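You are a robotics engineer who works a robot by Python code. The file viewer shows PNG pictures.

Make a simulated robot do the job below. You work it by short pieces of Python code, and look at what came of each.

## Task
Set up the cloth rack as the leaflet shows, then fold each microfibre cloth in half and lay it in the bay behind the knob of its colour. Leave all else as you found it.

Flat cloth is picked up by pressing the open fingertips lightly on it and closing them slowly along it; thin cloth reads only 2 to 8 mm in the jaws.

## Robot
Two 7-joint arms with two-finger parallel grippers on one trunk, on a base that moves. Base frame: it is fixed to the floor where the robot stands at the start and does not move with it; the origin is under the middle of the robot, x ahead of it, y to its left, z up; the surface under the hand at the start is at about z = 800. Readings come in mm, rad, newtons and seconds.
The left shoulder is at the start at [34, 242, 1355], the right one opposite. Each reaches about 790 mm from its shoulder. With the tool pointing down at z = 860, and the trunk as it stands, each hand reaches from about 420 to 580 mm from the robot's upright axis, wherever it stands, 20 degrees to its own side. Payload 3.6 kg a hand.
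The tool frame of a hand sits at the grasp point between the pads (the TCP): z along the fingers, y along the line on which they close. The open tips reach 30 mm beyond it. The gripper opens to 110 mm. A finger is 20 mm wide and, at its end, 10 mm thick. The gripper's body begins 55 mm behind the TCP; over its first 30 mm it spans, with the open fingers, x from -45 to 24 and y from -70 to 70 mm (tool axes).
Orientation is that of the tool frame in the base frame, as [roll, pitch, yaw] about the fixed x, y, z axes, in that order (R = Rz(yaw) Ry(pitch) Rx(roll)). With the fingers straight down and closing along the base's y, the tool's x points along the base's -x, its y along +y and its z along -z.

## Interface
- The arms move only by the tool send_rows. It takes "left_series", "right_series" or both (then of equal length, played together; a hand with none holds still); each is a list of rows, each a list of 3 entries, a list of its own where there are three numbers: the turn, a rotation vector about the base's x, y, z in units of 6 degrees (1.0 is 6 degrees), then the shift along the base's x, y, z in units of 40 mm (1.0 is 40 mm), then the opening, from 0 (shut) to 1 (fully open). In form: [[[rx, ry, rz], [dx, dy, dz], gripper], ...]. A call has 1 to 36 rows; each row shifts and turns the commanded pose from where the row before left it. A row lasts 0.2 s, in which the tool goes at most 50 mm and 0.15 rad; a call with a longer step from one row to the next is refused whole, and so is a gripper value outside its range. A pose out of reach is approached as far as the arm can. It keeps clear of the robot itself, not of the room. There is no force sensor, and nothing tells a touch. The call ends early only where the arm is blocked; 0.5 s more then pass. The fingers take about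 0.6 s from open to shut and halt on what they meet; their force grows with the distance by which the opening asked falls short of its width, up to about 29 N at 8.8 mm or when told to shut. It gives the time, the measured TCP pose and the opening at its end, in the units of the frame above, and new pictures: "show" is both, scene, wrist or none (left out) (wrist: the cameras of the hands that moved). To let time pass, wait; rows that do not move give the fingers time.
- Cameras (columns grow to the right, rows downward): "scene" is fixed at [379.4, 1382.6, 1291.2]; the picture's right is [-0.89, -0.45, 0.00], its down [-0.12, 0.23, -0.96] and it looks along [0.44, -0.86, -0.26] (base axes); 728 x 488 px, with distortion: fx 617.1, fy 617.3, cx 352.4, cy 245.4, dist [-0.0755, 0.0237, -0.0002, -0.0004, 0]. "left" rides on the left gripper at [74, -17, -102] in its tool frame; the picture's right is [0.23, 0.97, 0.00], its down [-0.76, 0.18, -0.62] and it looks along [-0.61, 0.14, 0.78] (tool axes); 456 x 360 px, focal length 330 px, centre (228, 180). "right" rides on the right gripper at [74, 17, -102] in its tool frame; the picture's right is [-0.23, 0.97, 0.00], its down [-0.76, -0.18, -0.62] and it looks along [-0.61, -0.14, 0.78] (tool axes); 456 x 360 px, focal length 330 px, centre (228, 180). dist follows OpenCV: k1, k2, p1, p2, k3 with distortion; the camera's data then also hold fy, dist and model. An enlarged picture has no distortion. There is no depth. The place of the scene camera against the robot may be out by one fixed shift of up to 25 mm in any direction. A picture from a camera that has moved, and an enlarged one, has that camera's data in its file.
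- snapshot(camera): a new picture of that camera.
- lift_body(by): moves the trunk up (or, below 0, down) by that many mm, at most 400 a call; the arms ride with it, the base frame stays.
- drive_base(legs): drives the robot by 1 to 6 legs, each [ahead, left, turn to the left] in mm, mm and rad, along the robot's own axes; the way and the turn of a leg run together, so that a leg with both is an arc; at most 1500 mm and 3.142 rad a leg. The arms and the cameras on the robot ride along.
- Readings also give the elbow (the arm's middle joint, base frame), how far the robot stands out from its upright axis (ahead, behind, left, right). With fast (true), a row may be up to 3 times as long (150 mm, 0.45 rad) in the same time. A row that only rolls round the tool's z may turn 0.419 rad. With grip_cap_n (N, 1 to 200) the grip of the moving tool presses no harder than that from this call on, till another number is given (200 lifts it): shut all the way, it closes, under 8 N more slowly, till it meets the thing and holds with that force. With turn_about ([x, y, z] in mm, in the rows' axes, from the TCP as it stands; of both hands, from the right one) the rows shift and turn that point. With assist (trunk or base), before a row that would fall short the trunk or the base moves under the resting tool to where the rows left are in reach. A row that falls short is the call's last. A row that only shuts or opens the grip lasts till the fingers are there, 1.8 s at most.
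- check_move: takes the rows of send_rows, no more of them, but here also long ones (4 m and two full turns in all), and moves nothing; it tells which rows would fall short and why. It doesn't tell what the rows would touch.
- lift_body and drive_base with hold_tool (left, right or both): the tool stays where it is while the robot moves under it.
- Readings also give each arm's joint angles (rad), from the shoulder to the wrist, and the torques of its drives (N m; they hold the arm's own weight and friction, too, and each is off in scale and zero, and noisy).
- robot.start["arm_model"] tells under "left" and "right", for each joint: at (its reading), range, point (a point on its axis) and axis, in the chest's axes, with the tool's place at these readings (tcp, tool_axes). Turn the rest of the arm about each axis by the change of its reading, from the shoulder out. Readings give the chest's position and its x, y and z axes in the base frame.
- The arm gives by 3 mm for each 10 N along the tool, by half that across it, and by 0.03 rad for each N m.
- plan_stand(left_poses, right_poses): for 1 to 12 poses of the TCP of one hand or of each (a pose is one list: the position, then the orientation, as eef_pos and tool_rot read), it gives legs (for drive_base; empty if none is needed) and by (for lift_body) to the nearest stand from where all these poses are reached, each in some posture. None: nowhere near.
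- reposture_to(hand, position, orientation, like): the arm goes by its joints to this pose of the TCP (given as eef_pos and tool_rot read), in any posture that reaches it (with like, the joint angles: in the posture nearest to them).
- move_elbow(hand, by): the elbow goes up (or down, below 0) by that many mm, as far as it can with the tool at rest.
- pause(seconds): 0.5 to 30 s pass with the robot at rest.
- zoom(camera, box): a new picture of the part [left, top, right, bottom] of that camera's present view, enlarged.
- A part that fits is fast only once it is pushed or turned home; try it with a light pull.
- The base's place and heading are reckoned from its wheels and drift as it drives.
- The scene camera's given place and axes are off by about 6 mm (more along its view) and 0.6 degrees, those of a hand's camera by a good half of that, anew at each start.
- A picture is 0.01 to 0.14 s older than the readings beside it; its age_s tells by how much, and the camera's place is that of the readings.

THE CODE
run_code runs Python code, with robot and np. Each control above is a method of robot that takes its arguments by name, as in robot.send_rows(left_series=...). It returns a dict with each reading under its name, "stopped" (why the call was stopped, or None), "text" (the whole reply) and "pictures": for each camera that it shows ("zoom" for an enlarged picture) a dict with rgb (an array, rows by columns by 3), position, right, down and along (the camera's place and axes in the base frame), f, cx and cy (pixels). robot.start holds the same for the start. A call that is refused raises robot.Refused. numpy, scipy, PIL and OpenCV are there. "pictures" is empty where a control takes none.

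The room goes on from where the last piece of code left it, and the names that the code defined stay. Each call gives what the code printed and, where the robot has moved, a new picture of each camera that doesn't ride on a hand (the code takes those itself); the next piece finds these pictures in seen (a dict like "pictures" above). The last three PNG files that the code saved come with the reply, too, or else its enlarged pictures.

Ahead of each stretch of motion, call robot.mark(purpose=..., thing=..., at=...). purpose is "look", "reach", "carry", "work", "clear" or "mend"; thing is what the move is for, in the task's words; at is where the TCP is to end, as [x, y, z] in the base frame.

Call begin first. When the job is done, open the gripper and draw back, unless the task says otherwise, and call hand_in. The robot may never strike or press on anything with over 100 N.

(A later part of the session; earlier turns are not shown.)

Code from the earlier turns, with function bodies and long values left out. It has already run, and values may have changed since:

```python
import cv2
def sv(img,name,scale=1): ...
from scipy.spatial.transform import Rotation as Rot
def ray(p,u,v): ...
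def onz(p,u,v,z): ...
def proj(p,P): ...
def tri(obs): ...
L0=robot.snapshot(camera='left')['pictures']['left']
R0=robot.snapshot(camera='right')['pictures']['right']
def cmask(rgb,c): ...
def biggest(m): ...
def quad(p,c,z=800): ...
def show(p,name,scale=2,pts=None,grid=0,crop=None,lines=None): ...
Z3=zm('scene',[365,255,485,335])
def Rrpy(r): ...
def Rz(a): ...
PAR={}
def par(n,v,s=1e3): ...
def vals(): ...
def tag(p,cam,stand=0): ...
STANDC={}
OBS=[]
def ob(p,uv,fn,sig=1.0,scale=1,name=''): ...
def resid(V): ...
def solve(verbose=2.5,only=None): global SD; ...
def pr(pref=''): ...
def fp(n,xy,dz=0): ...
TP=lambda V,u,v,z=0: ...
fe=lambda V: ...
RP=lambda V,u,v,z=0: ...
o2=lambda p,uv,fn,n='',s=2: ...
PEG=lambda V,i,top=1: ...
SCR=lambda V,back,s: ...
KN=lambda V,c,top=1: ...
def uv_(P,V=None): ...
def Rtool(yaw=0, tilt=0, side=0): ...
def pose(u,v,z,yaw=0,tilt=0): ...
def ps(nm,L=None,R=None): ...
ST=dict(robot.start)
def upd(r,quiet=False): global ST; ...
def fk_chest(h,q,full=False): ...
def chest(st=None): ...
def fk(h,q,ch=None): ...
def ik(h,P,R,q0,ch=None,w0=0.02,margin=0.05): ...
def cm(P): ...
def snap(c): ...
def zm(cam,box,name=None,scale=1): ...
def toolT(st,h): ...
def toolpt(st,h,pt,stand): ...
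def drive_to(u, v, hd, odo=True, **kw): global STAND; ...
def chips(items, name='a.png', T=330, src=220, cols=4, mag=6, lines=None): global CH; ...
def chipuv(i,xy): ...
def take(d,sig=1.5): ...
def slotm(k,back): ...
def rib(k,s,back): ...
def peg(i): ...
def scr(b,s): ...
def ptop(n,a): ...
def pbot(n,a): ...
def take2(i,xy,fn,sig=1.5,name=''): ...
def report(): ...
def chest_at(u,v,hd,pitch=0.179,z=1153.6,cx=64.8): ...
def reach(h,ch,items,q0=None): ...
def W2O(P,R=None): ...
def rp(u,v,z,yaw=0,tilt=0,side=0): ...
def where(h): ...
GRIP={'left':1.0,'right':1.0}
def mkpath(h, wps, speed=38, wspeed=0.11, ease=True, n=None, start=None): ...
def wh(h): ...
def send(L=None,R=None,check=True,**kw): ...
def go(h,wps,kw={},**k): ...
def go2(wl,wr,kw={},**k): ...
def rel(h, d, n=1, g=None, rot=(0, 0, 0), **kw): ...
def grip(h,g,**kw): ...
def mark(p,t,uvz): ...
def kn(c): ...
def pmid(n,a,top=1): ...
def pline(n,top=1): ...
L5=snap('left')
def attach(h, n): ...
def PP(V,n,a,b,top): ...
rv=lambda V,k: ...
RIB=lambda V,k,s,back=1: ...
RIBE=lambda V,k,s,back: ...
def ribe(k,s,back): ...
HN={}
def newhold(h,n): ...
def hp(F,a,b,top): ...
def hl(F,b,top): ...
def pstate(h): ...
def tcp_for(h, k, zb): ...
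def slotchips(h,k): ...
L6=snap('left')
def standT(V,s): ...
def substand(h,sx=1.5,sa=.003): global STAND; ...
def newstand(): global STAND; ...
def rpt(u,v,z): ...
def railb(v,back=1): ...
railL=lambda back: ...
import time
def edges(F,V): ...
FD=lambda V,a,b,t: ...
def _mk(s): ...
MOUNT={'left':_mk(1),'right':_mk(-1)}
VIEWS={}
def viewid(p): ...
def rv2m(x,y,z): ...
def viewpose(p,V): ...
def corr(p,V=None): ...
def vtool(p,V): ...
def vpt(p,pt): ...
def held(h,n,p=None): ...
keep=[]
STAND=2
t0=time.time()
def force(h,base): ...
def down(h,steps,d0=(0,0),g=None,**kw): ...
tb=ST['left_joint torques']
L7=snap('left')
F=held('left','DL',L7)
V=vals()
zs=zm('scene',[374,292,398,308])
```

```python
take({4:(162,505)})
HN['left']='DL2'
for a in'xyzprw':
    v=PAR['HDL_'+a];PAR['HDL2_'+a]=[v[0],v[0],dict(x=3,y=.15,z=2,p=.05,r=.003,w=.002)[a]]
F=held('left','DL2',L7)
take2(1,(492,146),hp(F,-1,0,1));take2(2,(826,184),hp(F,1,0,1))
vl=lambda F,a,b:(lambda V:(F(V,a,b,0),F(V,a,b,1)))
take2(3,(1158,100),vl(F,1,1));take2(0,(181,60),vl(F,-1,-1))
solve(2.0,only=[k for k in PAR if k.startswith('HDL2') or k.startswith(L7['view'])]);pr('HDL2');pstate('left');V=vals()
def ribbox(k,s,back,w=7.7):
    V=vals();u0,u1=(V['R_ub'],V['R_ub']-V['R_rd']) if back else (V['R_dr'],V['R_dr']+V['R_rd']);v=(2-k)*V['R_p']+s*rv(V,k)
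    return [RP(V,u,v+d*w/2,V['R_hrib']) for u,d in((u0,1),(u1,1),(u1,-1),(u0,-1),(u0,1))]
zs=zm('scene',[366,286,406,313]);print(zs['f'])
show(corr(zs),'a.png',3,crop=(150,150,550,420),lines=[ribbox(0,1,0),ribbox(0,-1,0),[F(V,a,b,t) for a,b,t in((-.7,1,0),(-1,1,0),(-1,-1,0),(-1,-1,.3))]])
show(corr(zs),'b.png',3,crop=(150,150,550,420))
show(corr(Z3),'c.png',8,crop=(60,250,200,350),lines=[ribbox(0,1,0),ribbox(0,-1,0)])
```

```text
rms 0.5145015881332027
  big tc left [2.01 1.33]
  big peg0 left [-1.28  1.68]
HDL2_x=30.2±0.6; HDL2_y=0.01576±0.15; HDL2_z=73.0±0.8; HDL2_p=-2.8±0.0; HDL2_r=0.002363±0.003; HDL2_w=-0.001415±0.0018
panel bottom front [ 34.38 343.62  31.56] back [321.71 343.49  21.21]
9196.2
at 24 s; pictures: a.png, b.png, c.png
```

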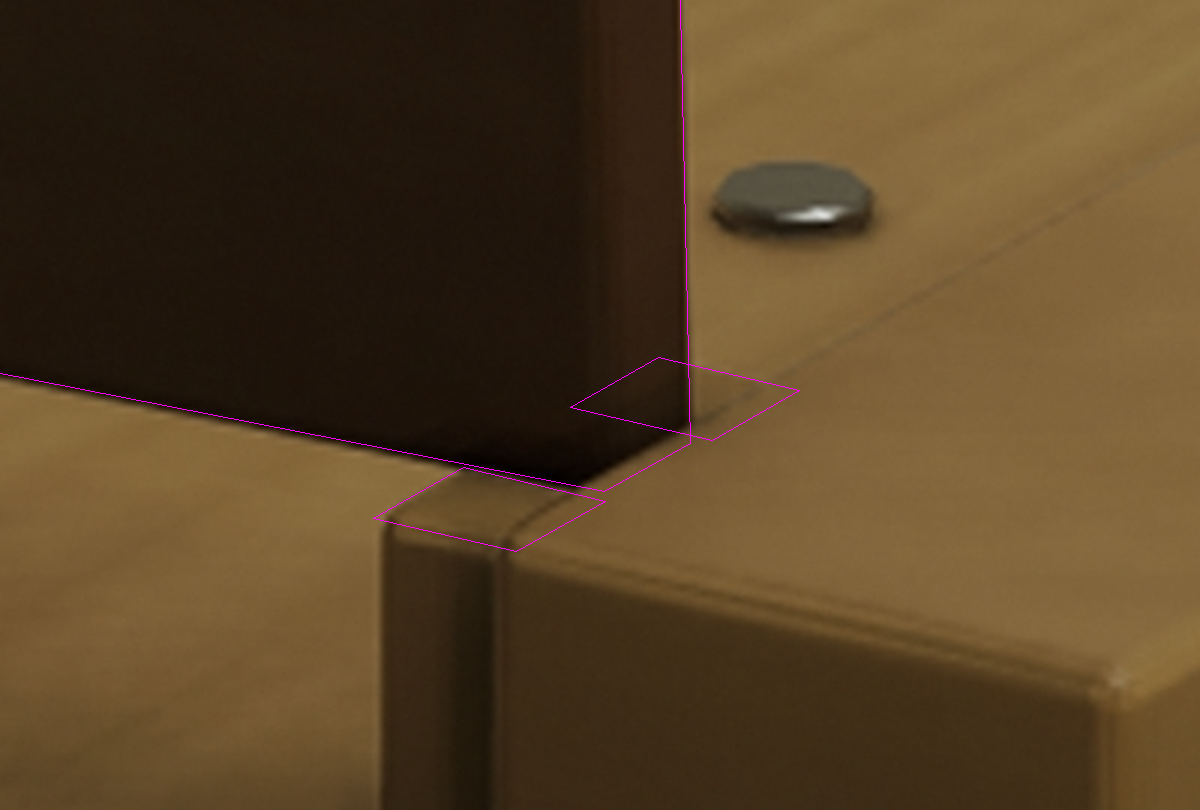

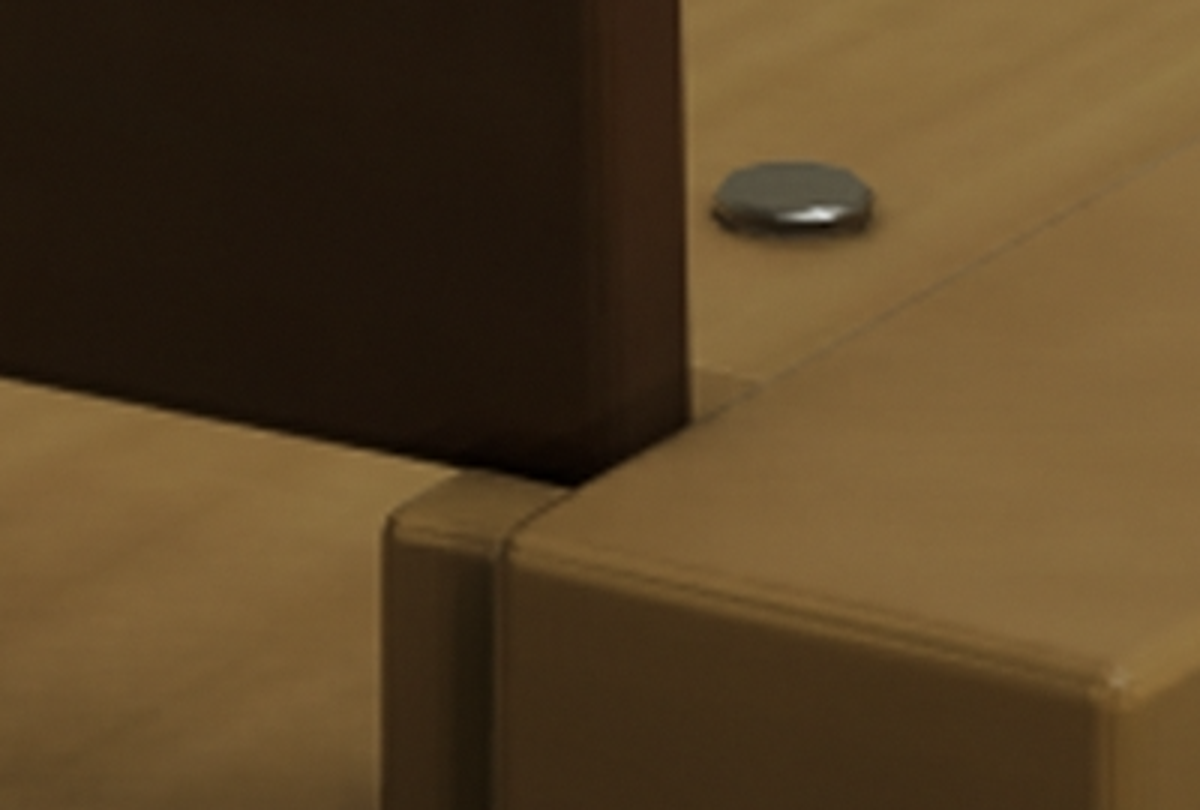

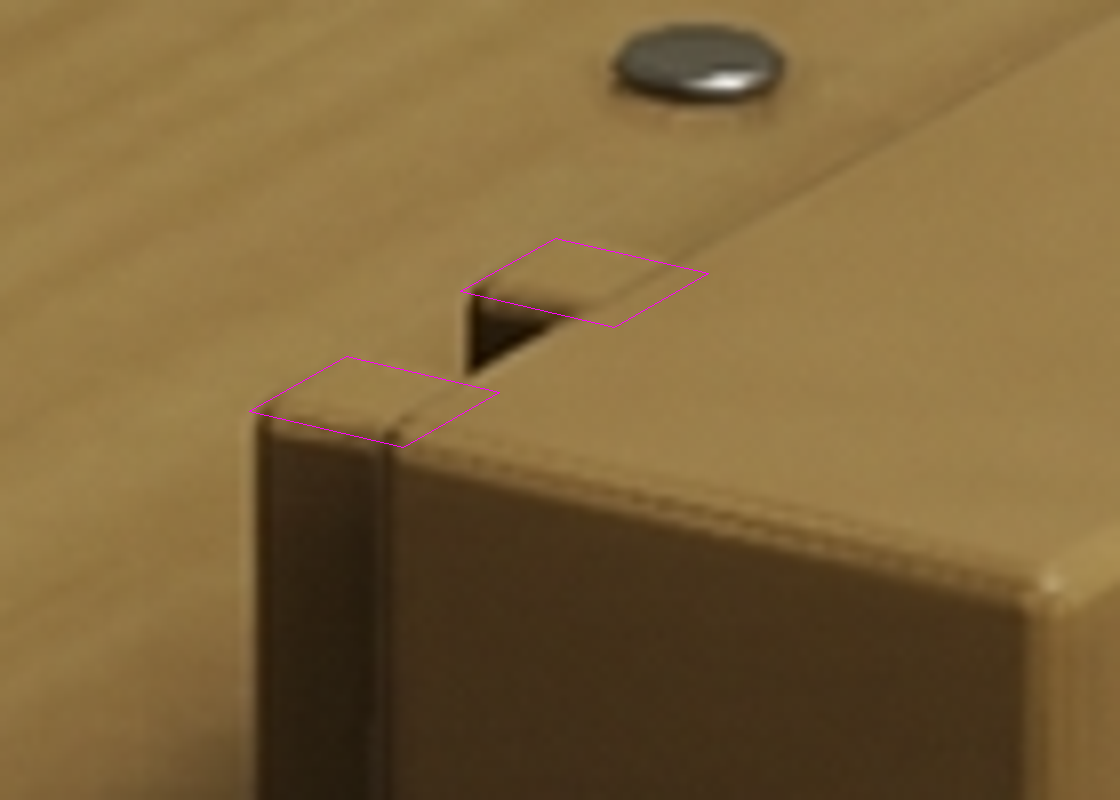

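```python
robot.mark(purpose='mend',thing='left dark end panel',at=[float(x) for x in tcp_for('left',0,8)[0]])
r=rel('left',[0.3,-0.7,-1.0],2,rot=(0,0,0.0045));force('left',tb)
zs=zm('scene',[366,286,406,313]);V=vals()
show(corr(zs),'a.png',3,crop=(150,150,550,420))
```

```text
t=24.4 rows 2   chest z 1154.8
left uvz 182.0 344.9 102.7  yaw 0.0010 tilt 0.3570 side -0.0026 gap 7.6 q [ 1.32  1.09 -1.21  1.59  1.56 -1.61  1.47]
   push (u,v,z) N [-5.8  0.3 -1.3] dtau [-1.99 -0.25 -1.4   0.95  0.91 -0.09 -0.04]
at 24 s; pictures: scene, a.png
```

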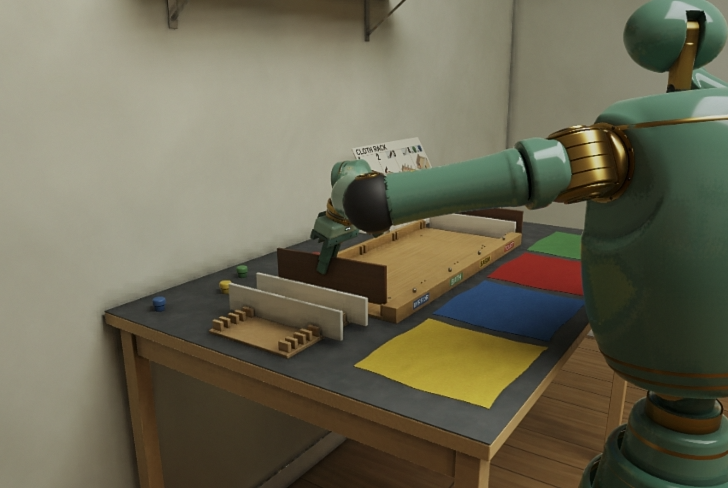

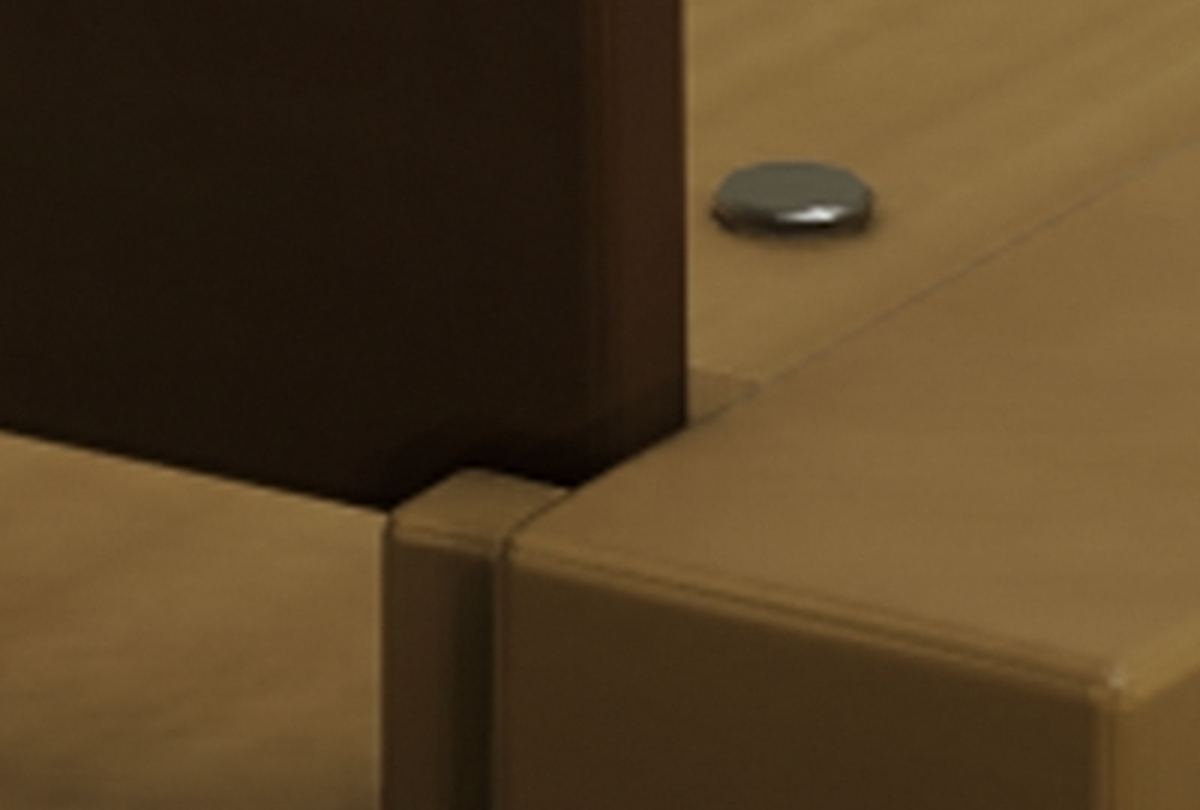

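```python
robot.mark(purpose='work',thing='left dark end panel',at=[float(x) for x in tcp_for('left',0,8)[0]])
r=rel('left',[-1.3,0,-16.5],4,rot=(0,-0.025,0));force('left',tb)
def topz(n,h=None,k=0):
    V=vals();hh=V['P_hD'] if n[0]=='D' else V['P_hW'];uc=(V['R_dr']+V['R_ub'])/2
    return [('scene','%s top %+d'%(n,a),lambda V,a=a:RP(V,uc+a*V['P_L']/2,(2-k)*V['R_p'],V['R_hf']+hh)) for a in(-1,1)]+[('scene','bottom %+.1f'%a,lambda V,a=a:RP(V,uc+a*V['P_L']/2,(2-k)*V['R_p']+4,V['R_hf'])) for a in(-.85,.85)]
chips(topz('DL',k=0),'a.png')
```

```text
t=25.5 rows 4   chest z 1154.8
left uvz 180.2 345.2 86.5  yaw 0.0020 tilt 0.3830 side -0.0026 gap 7.6 q [ 1.28  1.09 -1.22  1.6   1.49 -1.54  1.47]
   push (u,v,z) N [-4.   1.  -2.4] dtau [-2.24  0.21 -1.56  0.07  0.68 -0.18  0.06]
at 26 s; pictures: scene, a.png
```

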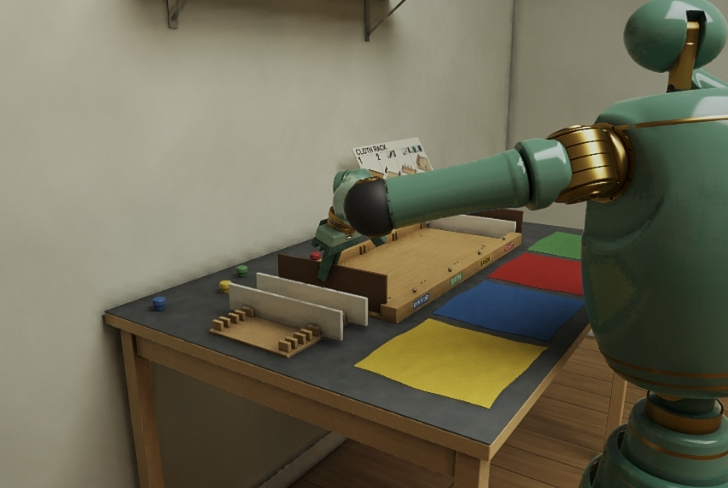

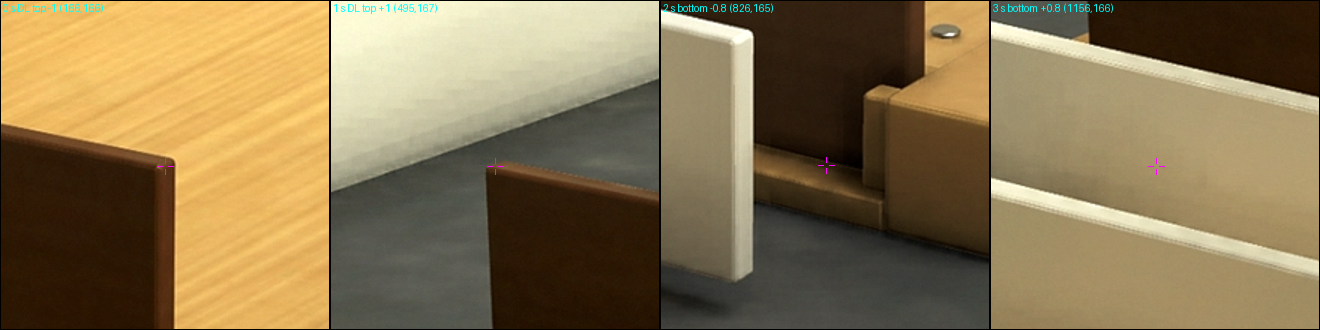

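```python
tb=ST['left_joint torques']
r=down('left',[3,3,2,0]);force('left',tb)
chips(topz('DL',k=0),'a.png')
```

```text
t=26.4 rows 4   chest z 1155.4
left uvz 180.1 344.8 86.4  yaw 0.0020 tilt 0.3830 side -0.0006 gap 7.6 q [ 1.28  1.09 -1.22  1.6   1.49 -1.54  1.47]
   push (u,v,z) N [ -1.5  -2.7 -12.9] dtau [-6.21 -2.87 -4.82  0.69  1.15  0.3   0.12]
at 26 s; pictures: scene, a.png
```

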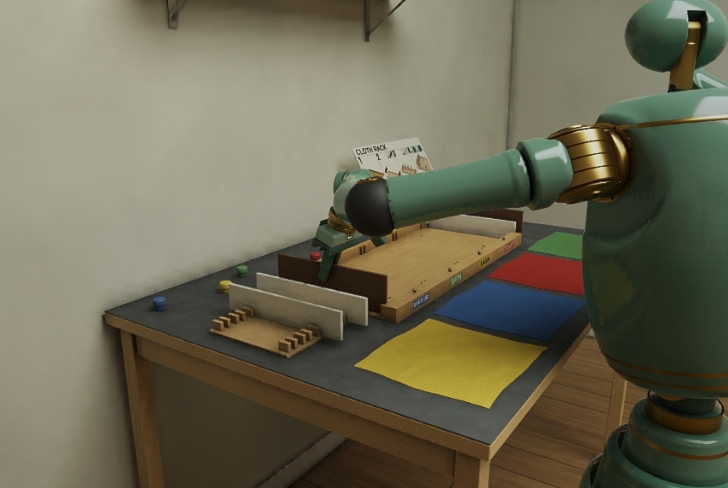

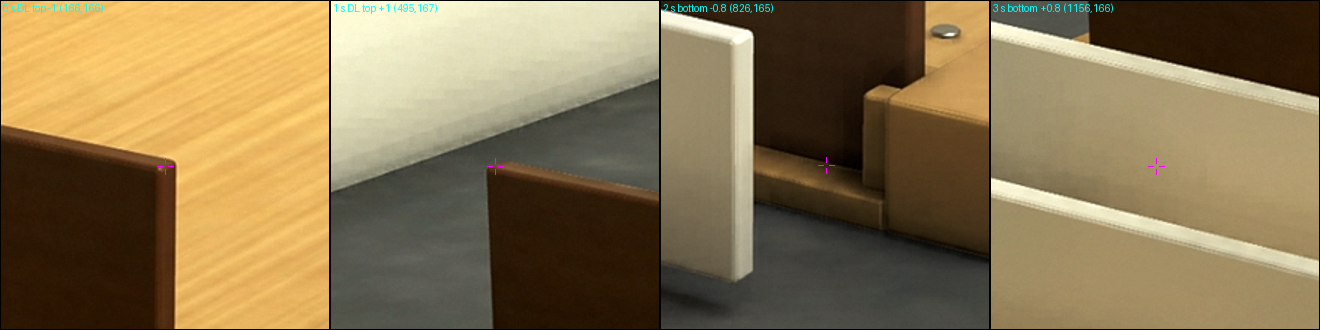

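```python
r=down('left',[2.5,2.5,0]);force('left',tb)
r=down('left',[-6,-6,-3,-2.5,0]);force('left',tb)
chips(topz('DL',k=0),'a.png')
```

```text
t=27.1 rows 3   chest z 1156.7
left uvz 180.0 343.5 85.5  yaw -0.0010 tilt 0.3890 side -0.0006 gap 7.5 q [ 1.27  1.09 -1.22  1.6   1.48 -1.54  1.47]
   push (u,v,z) N [  1.7  -2.4 -17.8] dtau [-7.78 -2.14 -5.96 -0.99  1.09  0.42  0.03]
t=28.4 rows 5   chest z 1155.9
left uvz 180.4 343.6 90.5  yaw -0.0000 tilt 0.3810 side -0.0016 gap 7.6 q [ 1.29  1.09 -1.22  1.61  1.5  -1.56  1.48]
   push (u,v,z) N [ 1.8 -0.8  2.9] dtau [ 2.16  0.1   0.97  0.29 -0.37  0.19 -0.02]
at 28 s; pictures: scene, a.png
```

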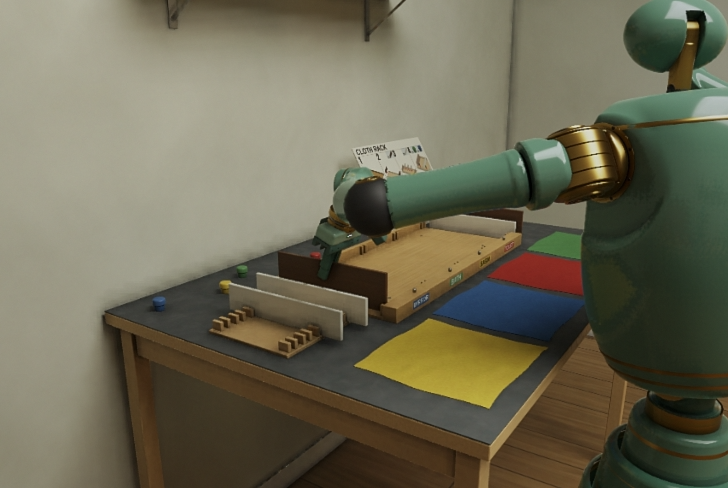

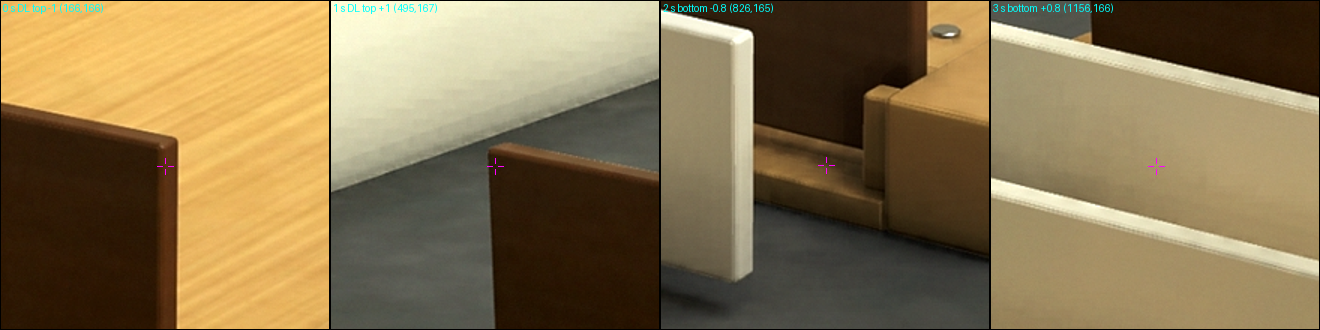

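```python
print(ST['chest axes'],ST['chest position'])
r=down('left',[4.5,5,5,4,3,0]);force('left',tb);print(ST['chest axes'],ST['chest position'])
chips(topz('DL',k=0),'a.png')
```

```text
[[0.8051, -0.566, -0.1775], [0.5751, 0.8181, -0.0002], [0.1453, -0.1019, 0.9841]] [348.7, 215.7, 1155.9]
t=29.8 rows 6   chest z 1156.1
left uvz 179.2 343.8 81.9  yaw -0.0000 tilt 0.3880 side 0.0016 gap 8.1 q [ 1.26  1.08 -1.22  1.59  1.47 -1.53  1.47]
   push (u,v,z) N [  1.5  -3.  -17.1] dtau [-7.34 -2.75 -5.83 -0.53  1.09  0.47  0.07]
[[0.8056, -0.5659, -0.1754], [0.5749, 0.8182, 0.0011], [0.1429, -0.1017, 0.9845]] [345.5, 216.7, 1156.1]
at 30 s; pictures: scene, a.png
```

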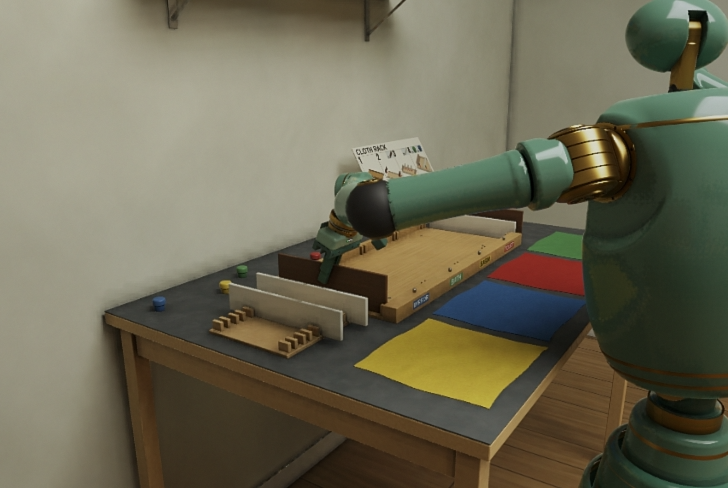

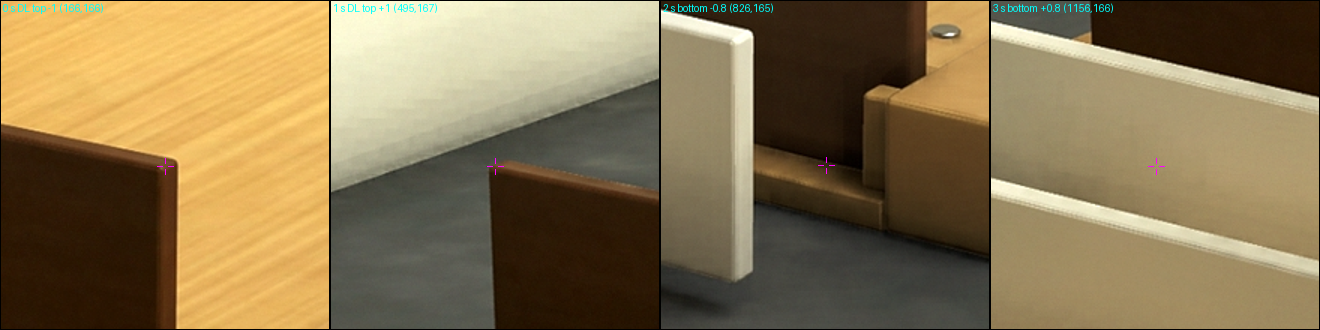

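```python
r=down('left',[-6,-5,-3,-2,0]);force('left',tb);print(ST['chest axes'],ST['chest position'])
chips(topz('DL',k=0),'a.png')
```

```text
t=30.9 rows 5   chest z 1155.2
left uvz 179.7 343.5 85.1  yaw 0.0010 tilt 0.3790 side -0.0016 gap 7.8 q [ 1.27  1.09 -1.21  1.6   1.49 -1.55  1.48]
   push (u,v,z) N [ 0.2 -0.3  2.8] dtau [ 1.56  0.03  0.91  0.22 -0.16  0.07 -0.01]
[[0.8051, -0.566, -0.1775], [0.5751, 0.8181, -0.0002], [0.1453, -0.1019, 0.9841]] [347.7, 215.3, 1155.2]
at 31 s; pictures: scene, a.png
```

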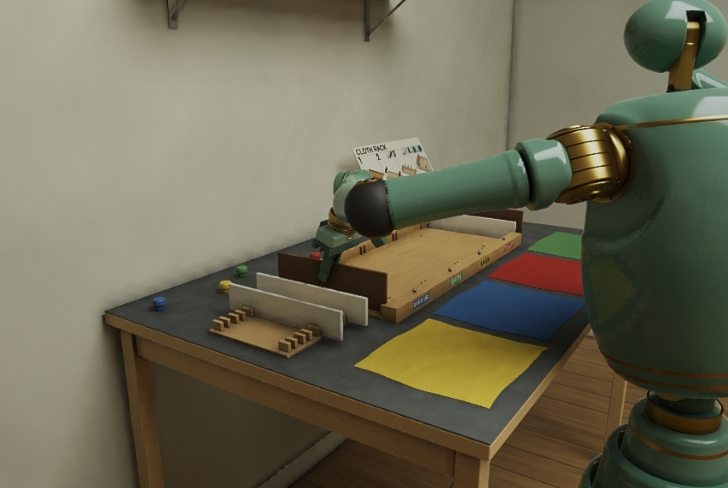

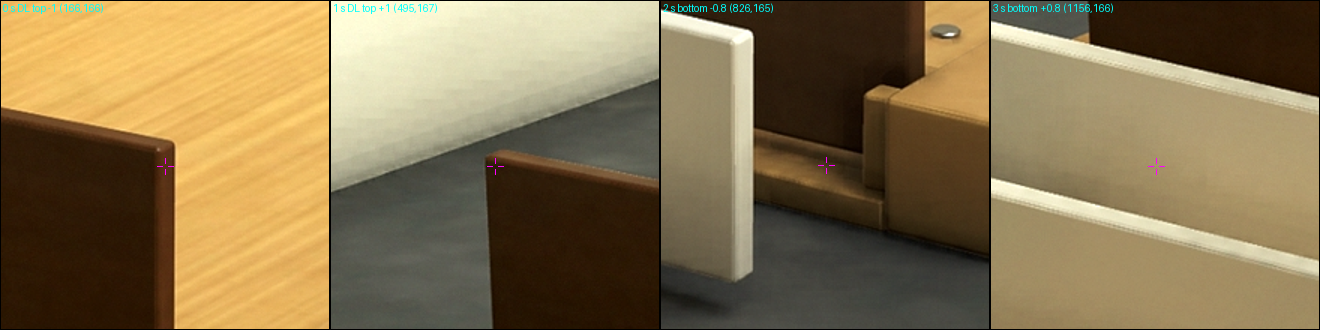

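```python
r=down('left',[-6,-7,-4.5,0,6,7,5,3,4,3,2,0]);force('left',tb)
def topshift(n,k,ref=None):
    V=vals();hh=V['P_hD'] if n[0]=='D' else V['P_hW'];uc=(V['R_dr']+V['R_ub'])/2
    chips(topz(n,k=k)[:3],'a.png')
r=down('left',[-5,-4,0]);force('left',tb)
chips(topz('DL',k=0),'a.png')
r=down('left',[-2,0]);force('left',tb)
chips(topz('DL',k=0),'b.png')
```

```text
t=33.3 rows 12   chest z 1155.6
left uvz 180.3 343.1 80.6  yaw 0.0010 tilt 0.3790 side -0.0026 gap 7.8 q [ 1.26  1.08 -1.2   1.59  1.48 -1.54  1.47]
   push (u,v,z) N [  0.2  -1.4 -10.3] dtau [-4.69 -1.38 -3.89  0.15  0.66  0.21  0.07]
t=34.1 rows 3   chest z 1156.0
left uvz 179.4 344.1 82.7  yaw -0.0010 tilt 0.3810 side -0.0016 gap 7.8 q [ 1.26  1.09 -1.2   1.6   1.48 -1.54  1.48]
   push (u,v,z) N [ 2.5 -0.9  1.6] dtau [ 1.32  0.29  1.09  0.28 -0.4   0.27 -0.07]
t=34.6 rows 2   chest z 1156.2
left uvz 180.3 344.1 84.6  yaw -0.0010 tilt 0.3810 side -0.0016 gap 7.8 q [ 1.26  1.09 -1.2   1.61  1.48 -1.55  1.48]
   push (u,v,z) N [ 1.1 -0.5  3. ] dtau [ 1.75  0.39  1.17  0.26 -0.27  0.18 -0.06]
at 35 s; pictures: scene, a.png, b.png
```

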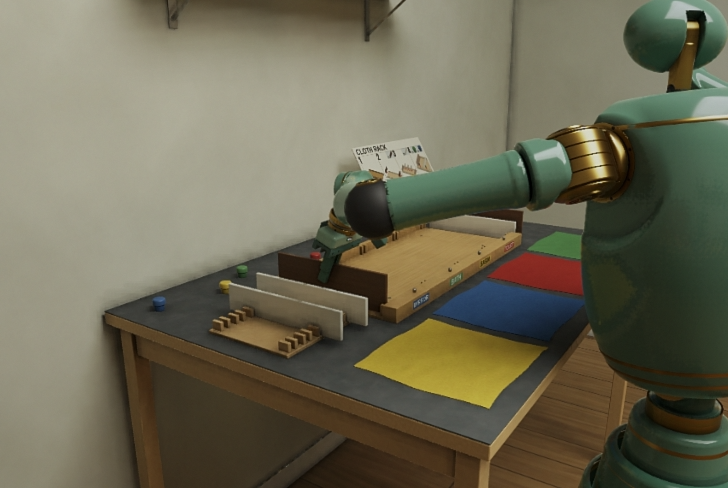

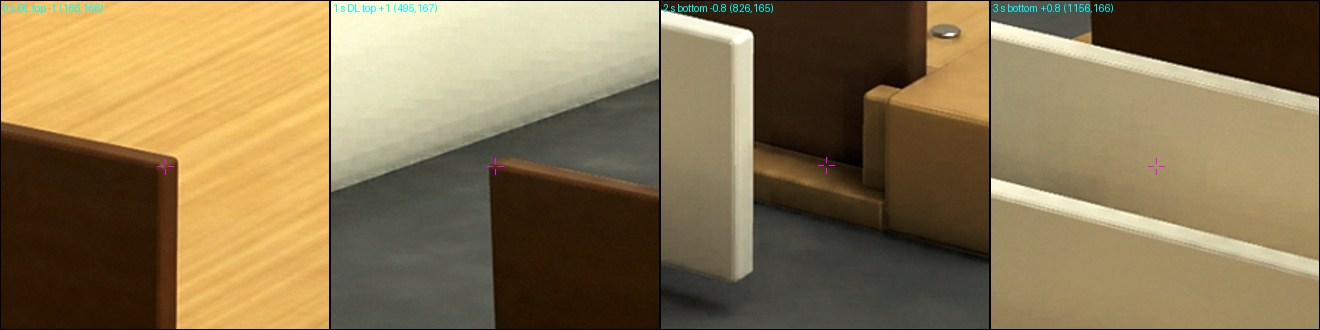

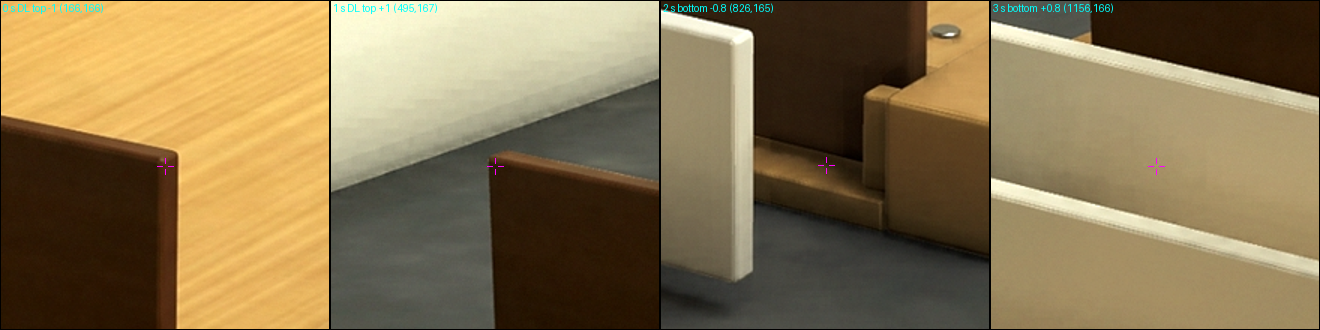

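```python
r=down('left',[2]);
r=down('left',[6,10,10,6,3],g=0.11);force('left',tb)
r=down('left',[4,4,0]);force('left',tb)
zs=zm('scene',[270,230,400,317]);sv(zs['rgb'],'a.png',1.6)
```

```text
t=35.1 rows 1   chest z 1156.2
left uvz 179.2 344.5 83.3  yaw 0.0020 tilt 0.3770 side -0.0036 gap 7.8 q [ 1.26  1.09 -1.2   1.6   1.49 -1.55  1.47]
t=36.3 rows 5   chest z 1155.6
left uvz 179.1 344.1 50.8  yaw 0.0020 tilt 0.3730 side -0.0046 gap 11.7 q [ 1.21  1.06 -1.21  1.55  1.42 -1.46  1.45]
   push (u,v,z) N [ 7.  -1.4 -8.4] dtau [-2.05 -0.94 -1.61 -1.1  -0.45  0.27 -0.06]
t=37.0 rows 3   chest z 1156.6
left uvz 178.3 343.8 50.7  yaw 0.0040 tilt 0.3620 side -0.0086 gap 11.7 q [ 1.2   1.06 -1.21  1.54  1.44 -1.46  1.43]
   push (u,v,z) N [  8.7  -1.7 -20.1] dtau [-6.87 -2.08 -5.84 -1.89 -0.11  0.23 -0.13]
at 37 s; pictures: scene, a.png
```

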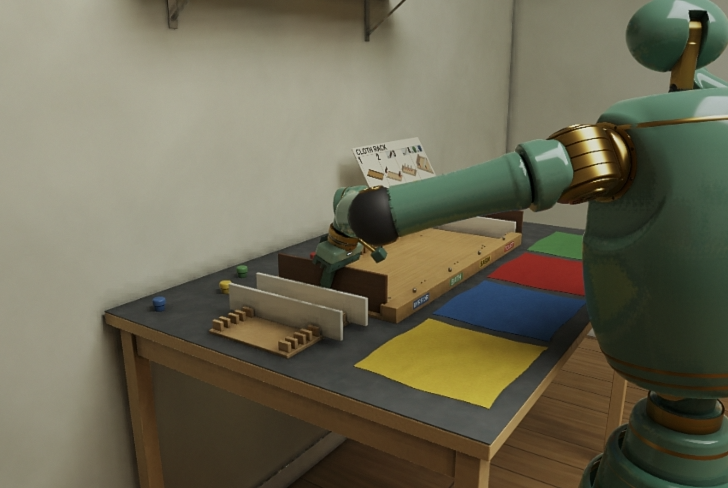

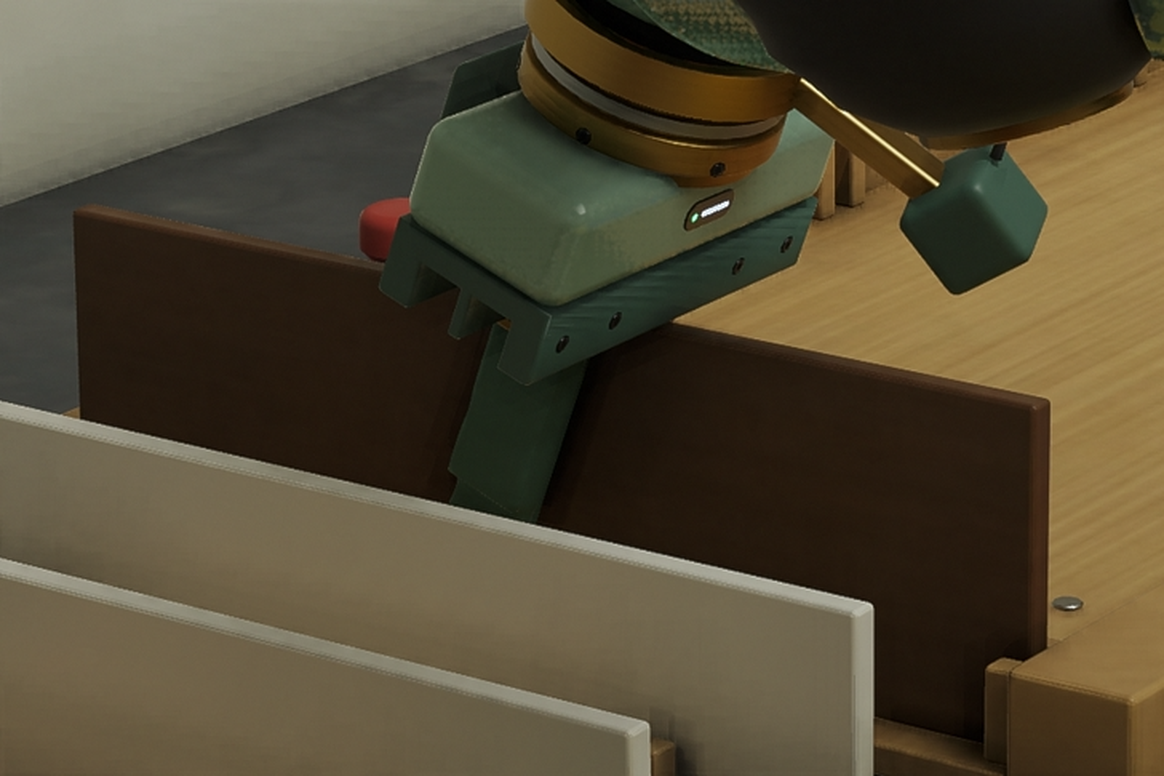

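```python
r=down('left',[5,5,4,0]);force('left',tb)
r=down('left',[-10,-10,-6]);force('left',tb)
r=grip('left',0.0)
chips(topz('DL',k=0),'a.png')
r=down('left',[-2.5,0]);force('left',tb)
chips(topz('DL',k=0),'b.png')
```

```text
t=38.3 rows 4 stopped in row 4 (left hand): the arm was blocked; the commanded pose is now the measured one ['stopped in row 4 (left hand): the arm was blocked; the commanded pose is now the measured one'] chest z 1152.9
left uvz 182.0 340.9 49.9  yaw 0.0080 tilt 0.3190 side -0.0226 gap 11.7 q [ 1.25  1.05 -1.24  1.51  1.51 -1.47  1.4 ]
   push (u,v,z) N [ 2.4 -1.7 -5.2] dtau [-1.47 -1.08 -1.8   0.44 -0.02  0.27  0.04]
t=39.9 rows 3   chest z 1153.3
left uvz 182.0 343.2 71.8  yaw 0.0080 tilt 0.3410 side -0.0186 gap 11.7 q [ 1.28  1.07 -1.23  1.55  1.52 -1.52  1.44]
   push (u,v,z) N [ 4.6 -0.8  0.4] dtau [ 1.38  0.28  0.77  0.07 -0.68  0.25 -0.06]
t=40.6 rows 1   chest z 1153.3
left uvz 181.3 343.7 71.4  yaw 0.0050 tilt 0.3390 side -0.0166 gap 7.8 q [ 1.28  1.07 -1.23  1.55  1.52 -1.52  1.44]
t=41.1 rows 2   chest z 1153.3
left uvz 180.9 343.8 73.3  yaw 0.0060 tilt 0.3410 side -0.0156 gap 7.8 q [ 1.28  1.08 -1.23  1.56  1.52 -1.52  1.44]
   push (u,v,z) N [ 3.  -2.6  3.2] dtau [ 2.69 -1.02  1.6   0.91 -0.39  0.49  0.06]
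at 41 s; pictures: scene, a.png, b.png
```

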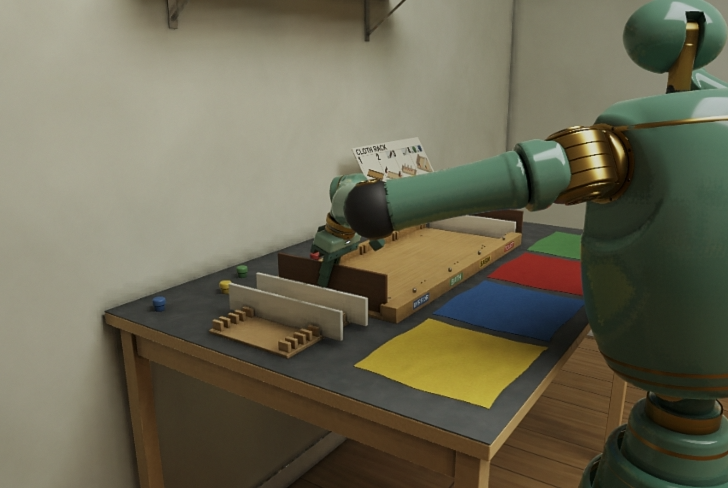

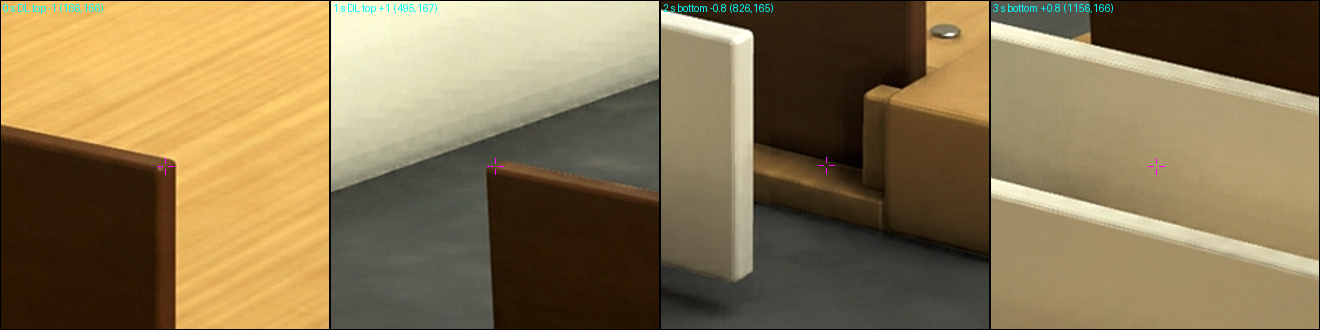

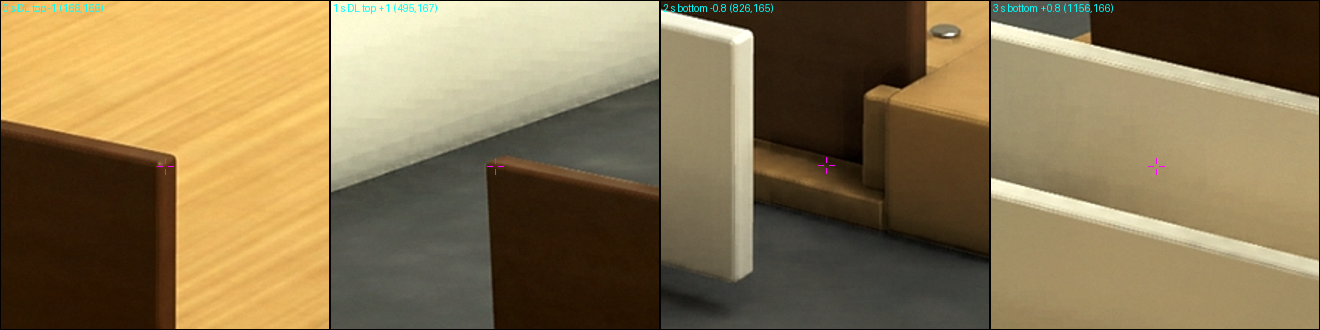

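```python
r=down('left',[4]);
robot.mark(purpose='clear',thing='left dark end panel',at=[865,243,1060])
r=grip('left',0.3)
def robotpose(x,y,z,yaw=0,tilt=0):
    bx,by,th=ST['robot x, y, heading'];R=Rz(th)
    return np.array([bx,by,0])+R@np.array([x,y,z]),R@Rz(yaw)@Rot.from_euler('y',-tilt).as_matrix()@np.diag([-1.,1,-1])
r=go('left',[(*rp(168,344,140,0,.35),0.33),(*robotpose(480,330,1040,0.1,0.05),0.7)])
chips(topz('DL',k=0),'a.png')
mark('reach','right dark end panel',(170,-431,79))
r=drive_to(-520,50,0.35);report();wh('left');wh('right')
R3=snap('right');V=vals();show(corr(R3),'b.png',2.5,pts=[f(V) for f in(peg(2),peg(3),scr(0,-1),scr(1,-1),slotm(4,0),slotm(4,1),slotm(3,0),slotm(3,1),ptop('DR',-1),ptop('W3',-1))])
```

```text
t=41.5 rows 1   chest z 1153.4
left uvz 180.4 344.4 73.5  yaw 0.0050 tilt 0.3410 side -0.0176 gap 7.8 q [ 1.28  1.08 -1.23  1.55  1.52 -1.52  1.44]
t=42.1 rows 1   chest z 1153.3
left uvz 180.2 343.6 70.2  yaw 0.0030 tilt 0.3410 side -0.0176 gap 32.6 q [ 1.27  1.07 -1.23  1.55  1.52 -1.51  1.44]
t=44.9 rows 9   chest z 1153.3
left uvz 52.3 296.4 241.8  yaw -0.3810 tilt 0.0480 side -0.0026 gap 76.8 q [ 1.73  1.09 -1.29  1.87  2.42 -2.25  1.7 ]
goal [277.24  75.33] 0.2224200055780385 leg [  19.34 -181.91] 0.8344200055780385
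t 47.4 stopped None
left [673.9, 500.0, 1040.6] [-3.136, 0.048, -2.82] gap 76.8 q [1.73, 1.091, -1.286, 1.874, 2.417, -2.253, 1.696] elbow [414.6, 622.5, 1156.1]
right [744.3, -283.3, 1081.1] [-3.14, -0.001, -2.923] gap 110.1 q [1.26, 1.497, -0.646, 1.983, 2.808, -2.627, 1.587] elbow [527.3, -432.4, 1152.8]
base [276.3, 75.9, 0.217] chest [342.5, 88.9, 1154.0] [0.9605, 0.214, -0.1781] out [522.0, 322.0, 577.0, 616.0] [-268.0, 495.0]
[]
DL [230.87 628.92] -0.002; W1 [178.64 499.49] 0.001; W2 [178.6  415.72] 0.001; W3 [ 176.89 -392.33] -0.006; DR [ 170.11 -431.44] -0.003; 
table edge u -320.9900982927881 base uv [-521.     50.45] hd 0.34457999442196147
left uvz -180.6 521.7 241.6  yaw 0.4492 tilt 0.0480 side -0.0056 gap 76.8 q [ 1.73  1.09 -1.29  1.87  2.42 -2.25  1.7 ]
right uvz -11.1 -246.3 282.1  yaw 0.3462 tilt -0.0010 side -0.0016 gap 110.1 q [ 1.26  1.5  -0.65  1.98  2.81 -2.63  1.59]
at 47 s; pictures: scene, a.png, b.png
```

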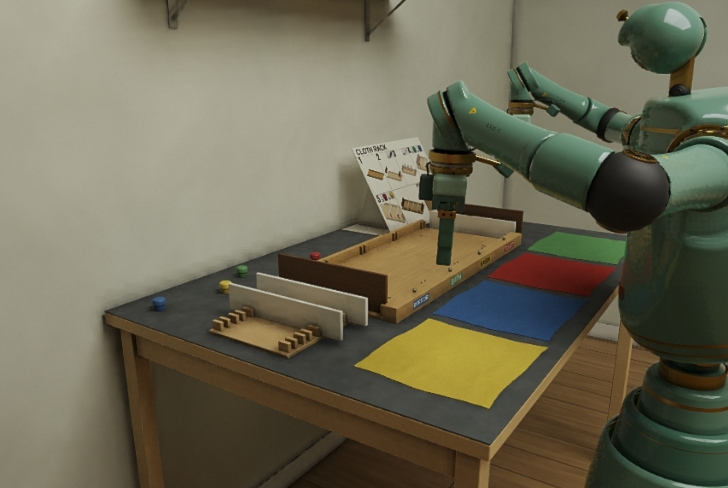

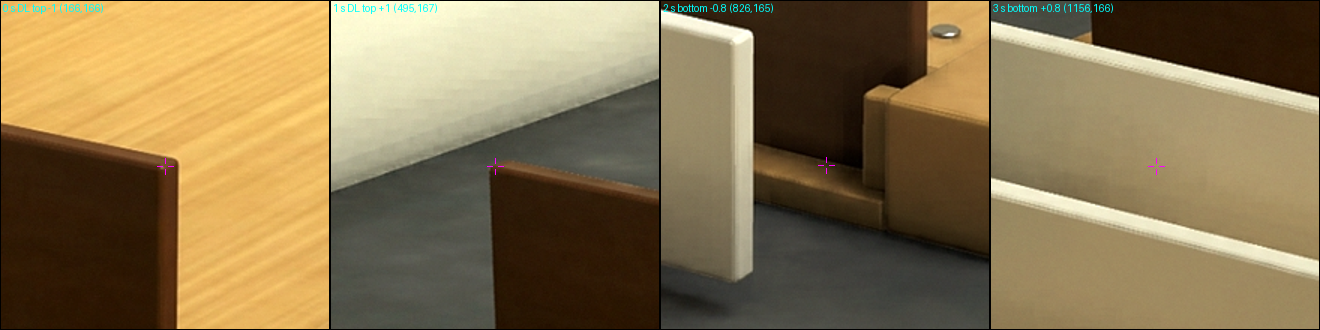

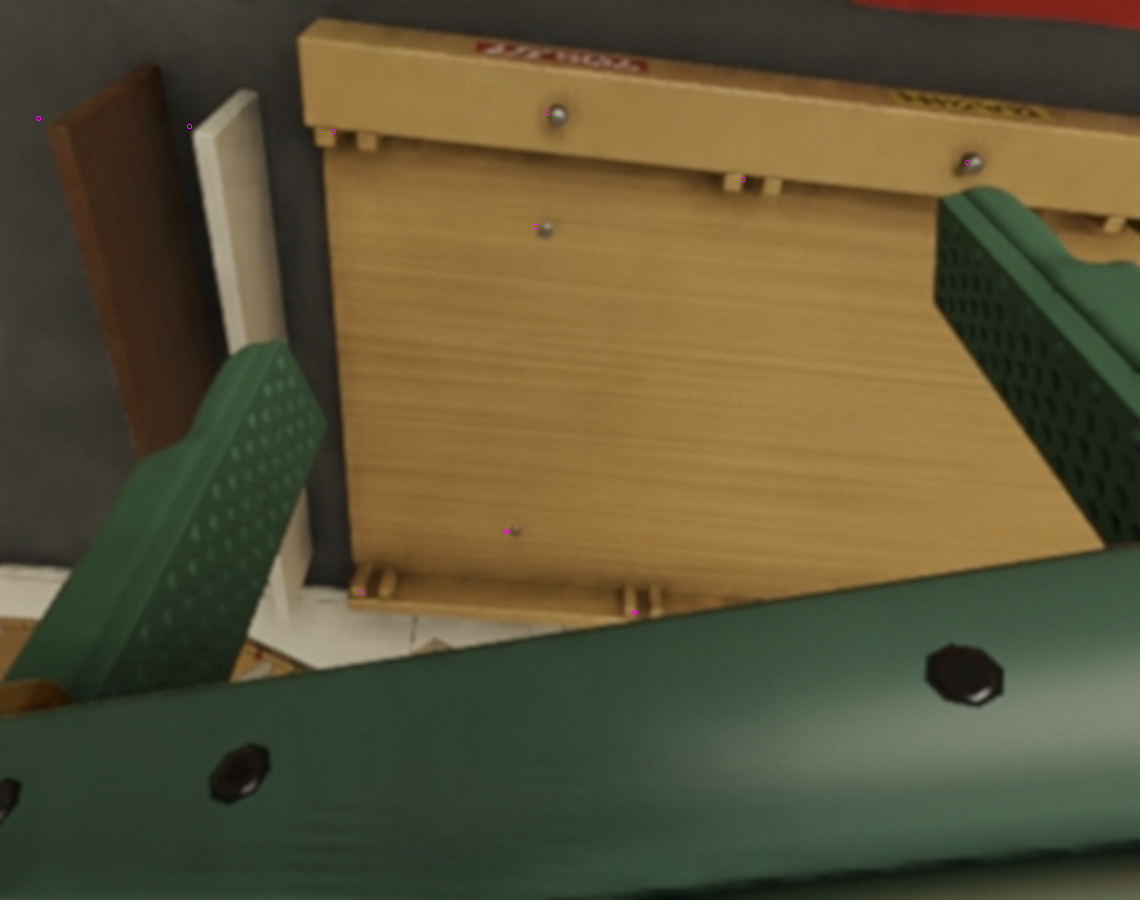

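```python
def local(ps,extra=()):
    ks=['s%d_'%STAND]+[viewid(p) for p in ps]+list(extra)
    return [k for k in PAR if any(k.startswith(x) for x in ks)]
n0=len(OBS)
for uv,f in(((558,116),peg(3)),((974,164),peg(2)),((545,229),scr(0,-1)),((515,532),scr(1,-1))):ob(R3,uv,f,1,2.5)
solve(9,only=local([R3]));del OBS[n0:]
chips([('right','peg3',peg(3)),('right','peg2',peg(2)),('right','scrFR',scr(0,-1)),('right','scrBR',scr(1,-1)),('right','slot4f',slotm(4,0)),('right','slot4b',slotm(4,1)),('right','slot3f',slotm(3,0)),('right','slot3b',slotm(3,1)),
 ('right','DR',ptop('DR',-1)),('right','W3',ptop('W3',-1)),('right','W3b',ptop('W3',1)),('scene','tipR',vpt(R3,[0,65,30]))])
```

```text
rms 0.512154143390424
at 47 s; pictures: a.png
```

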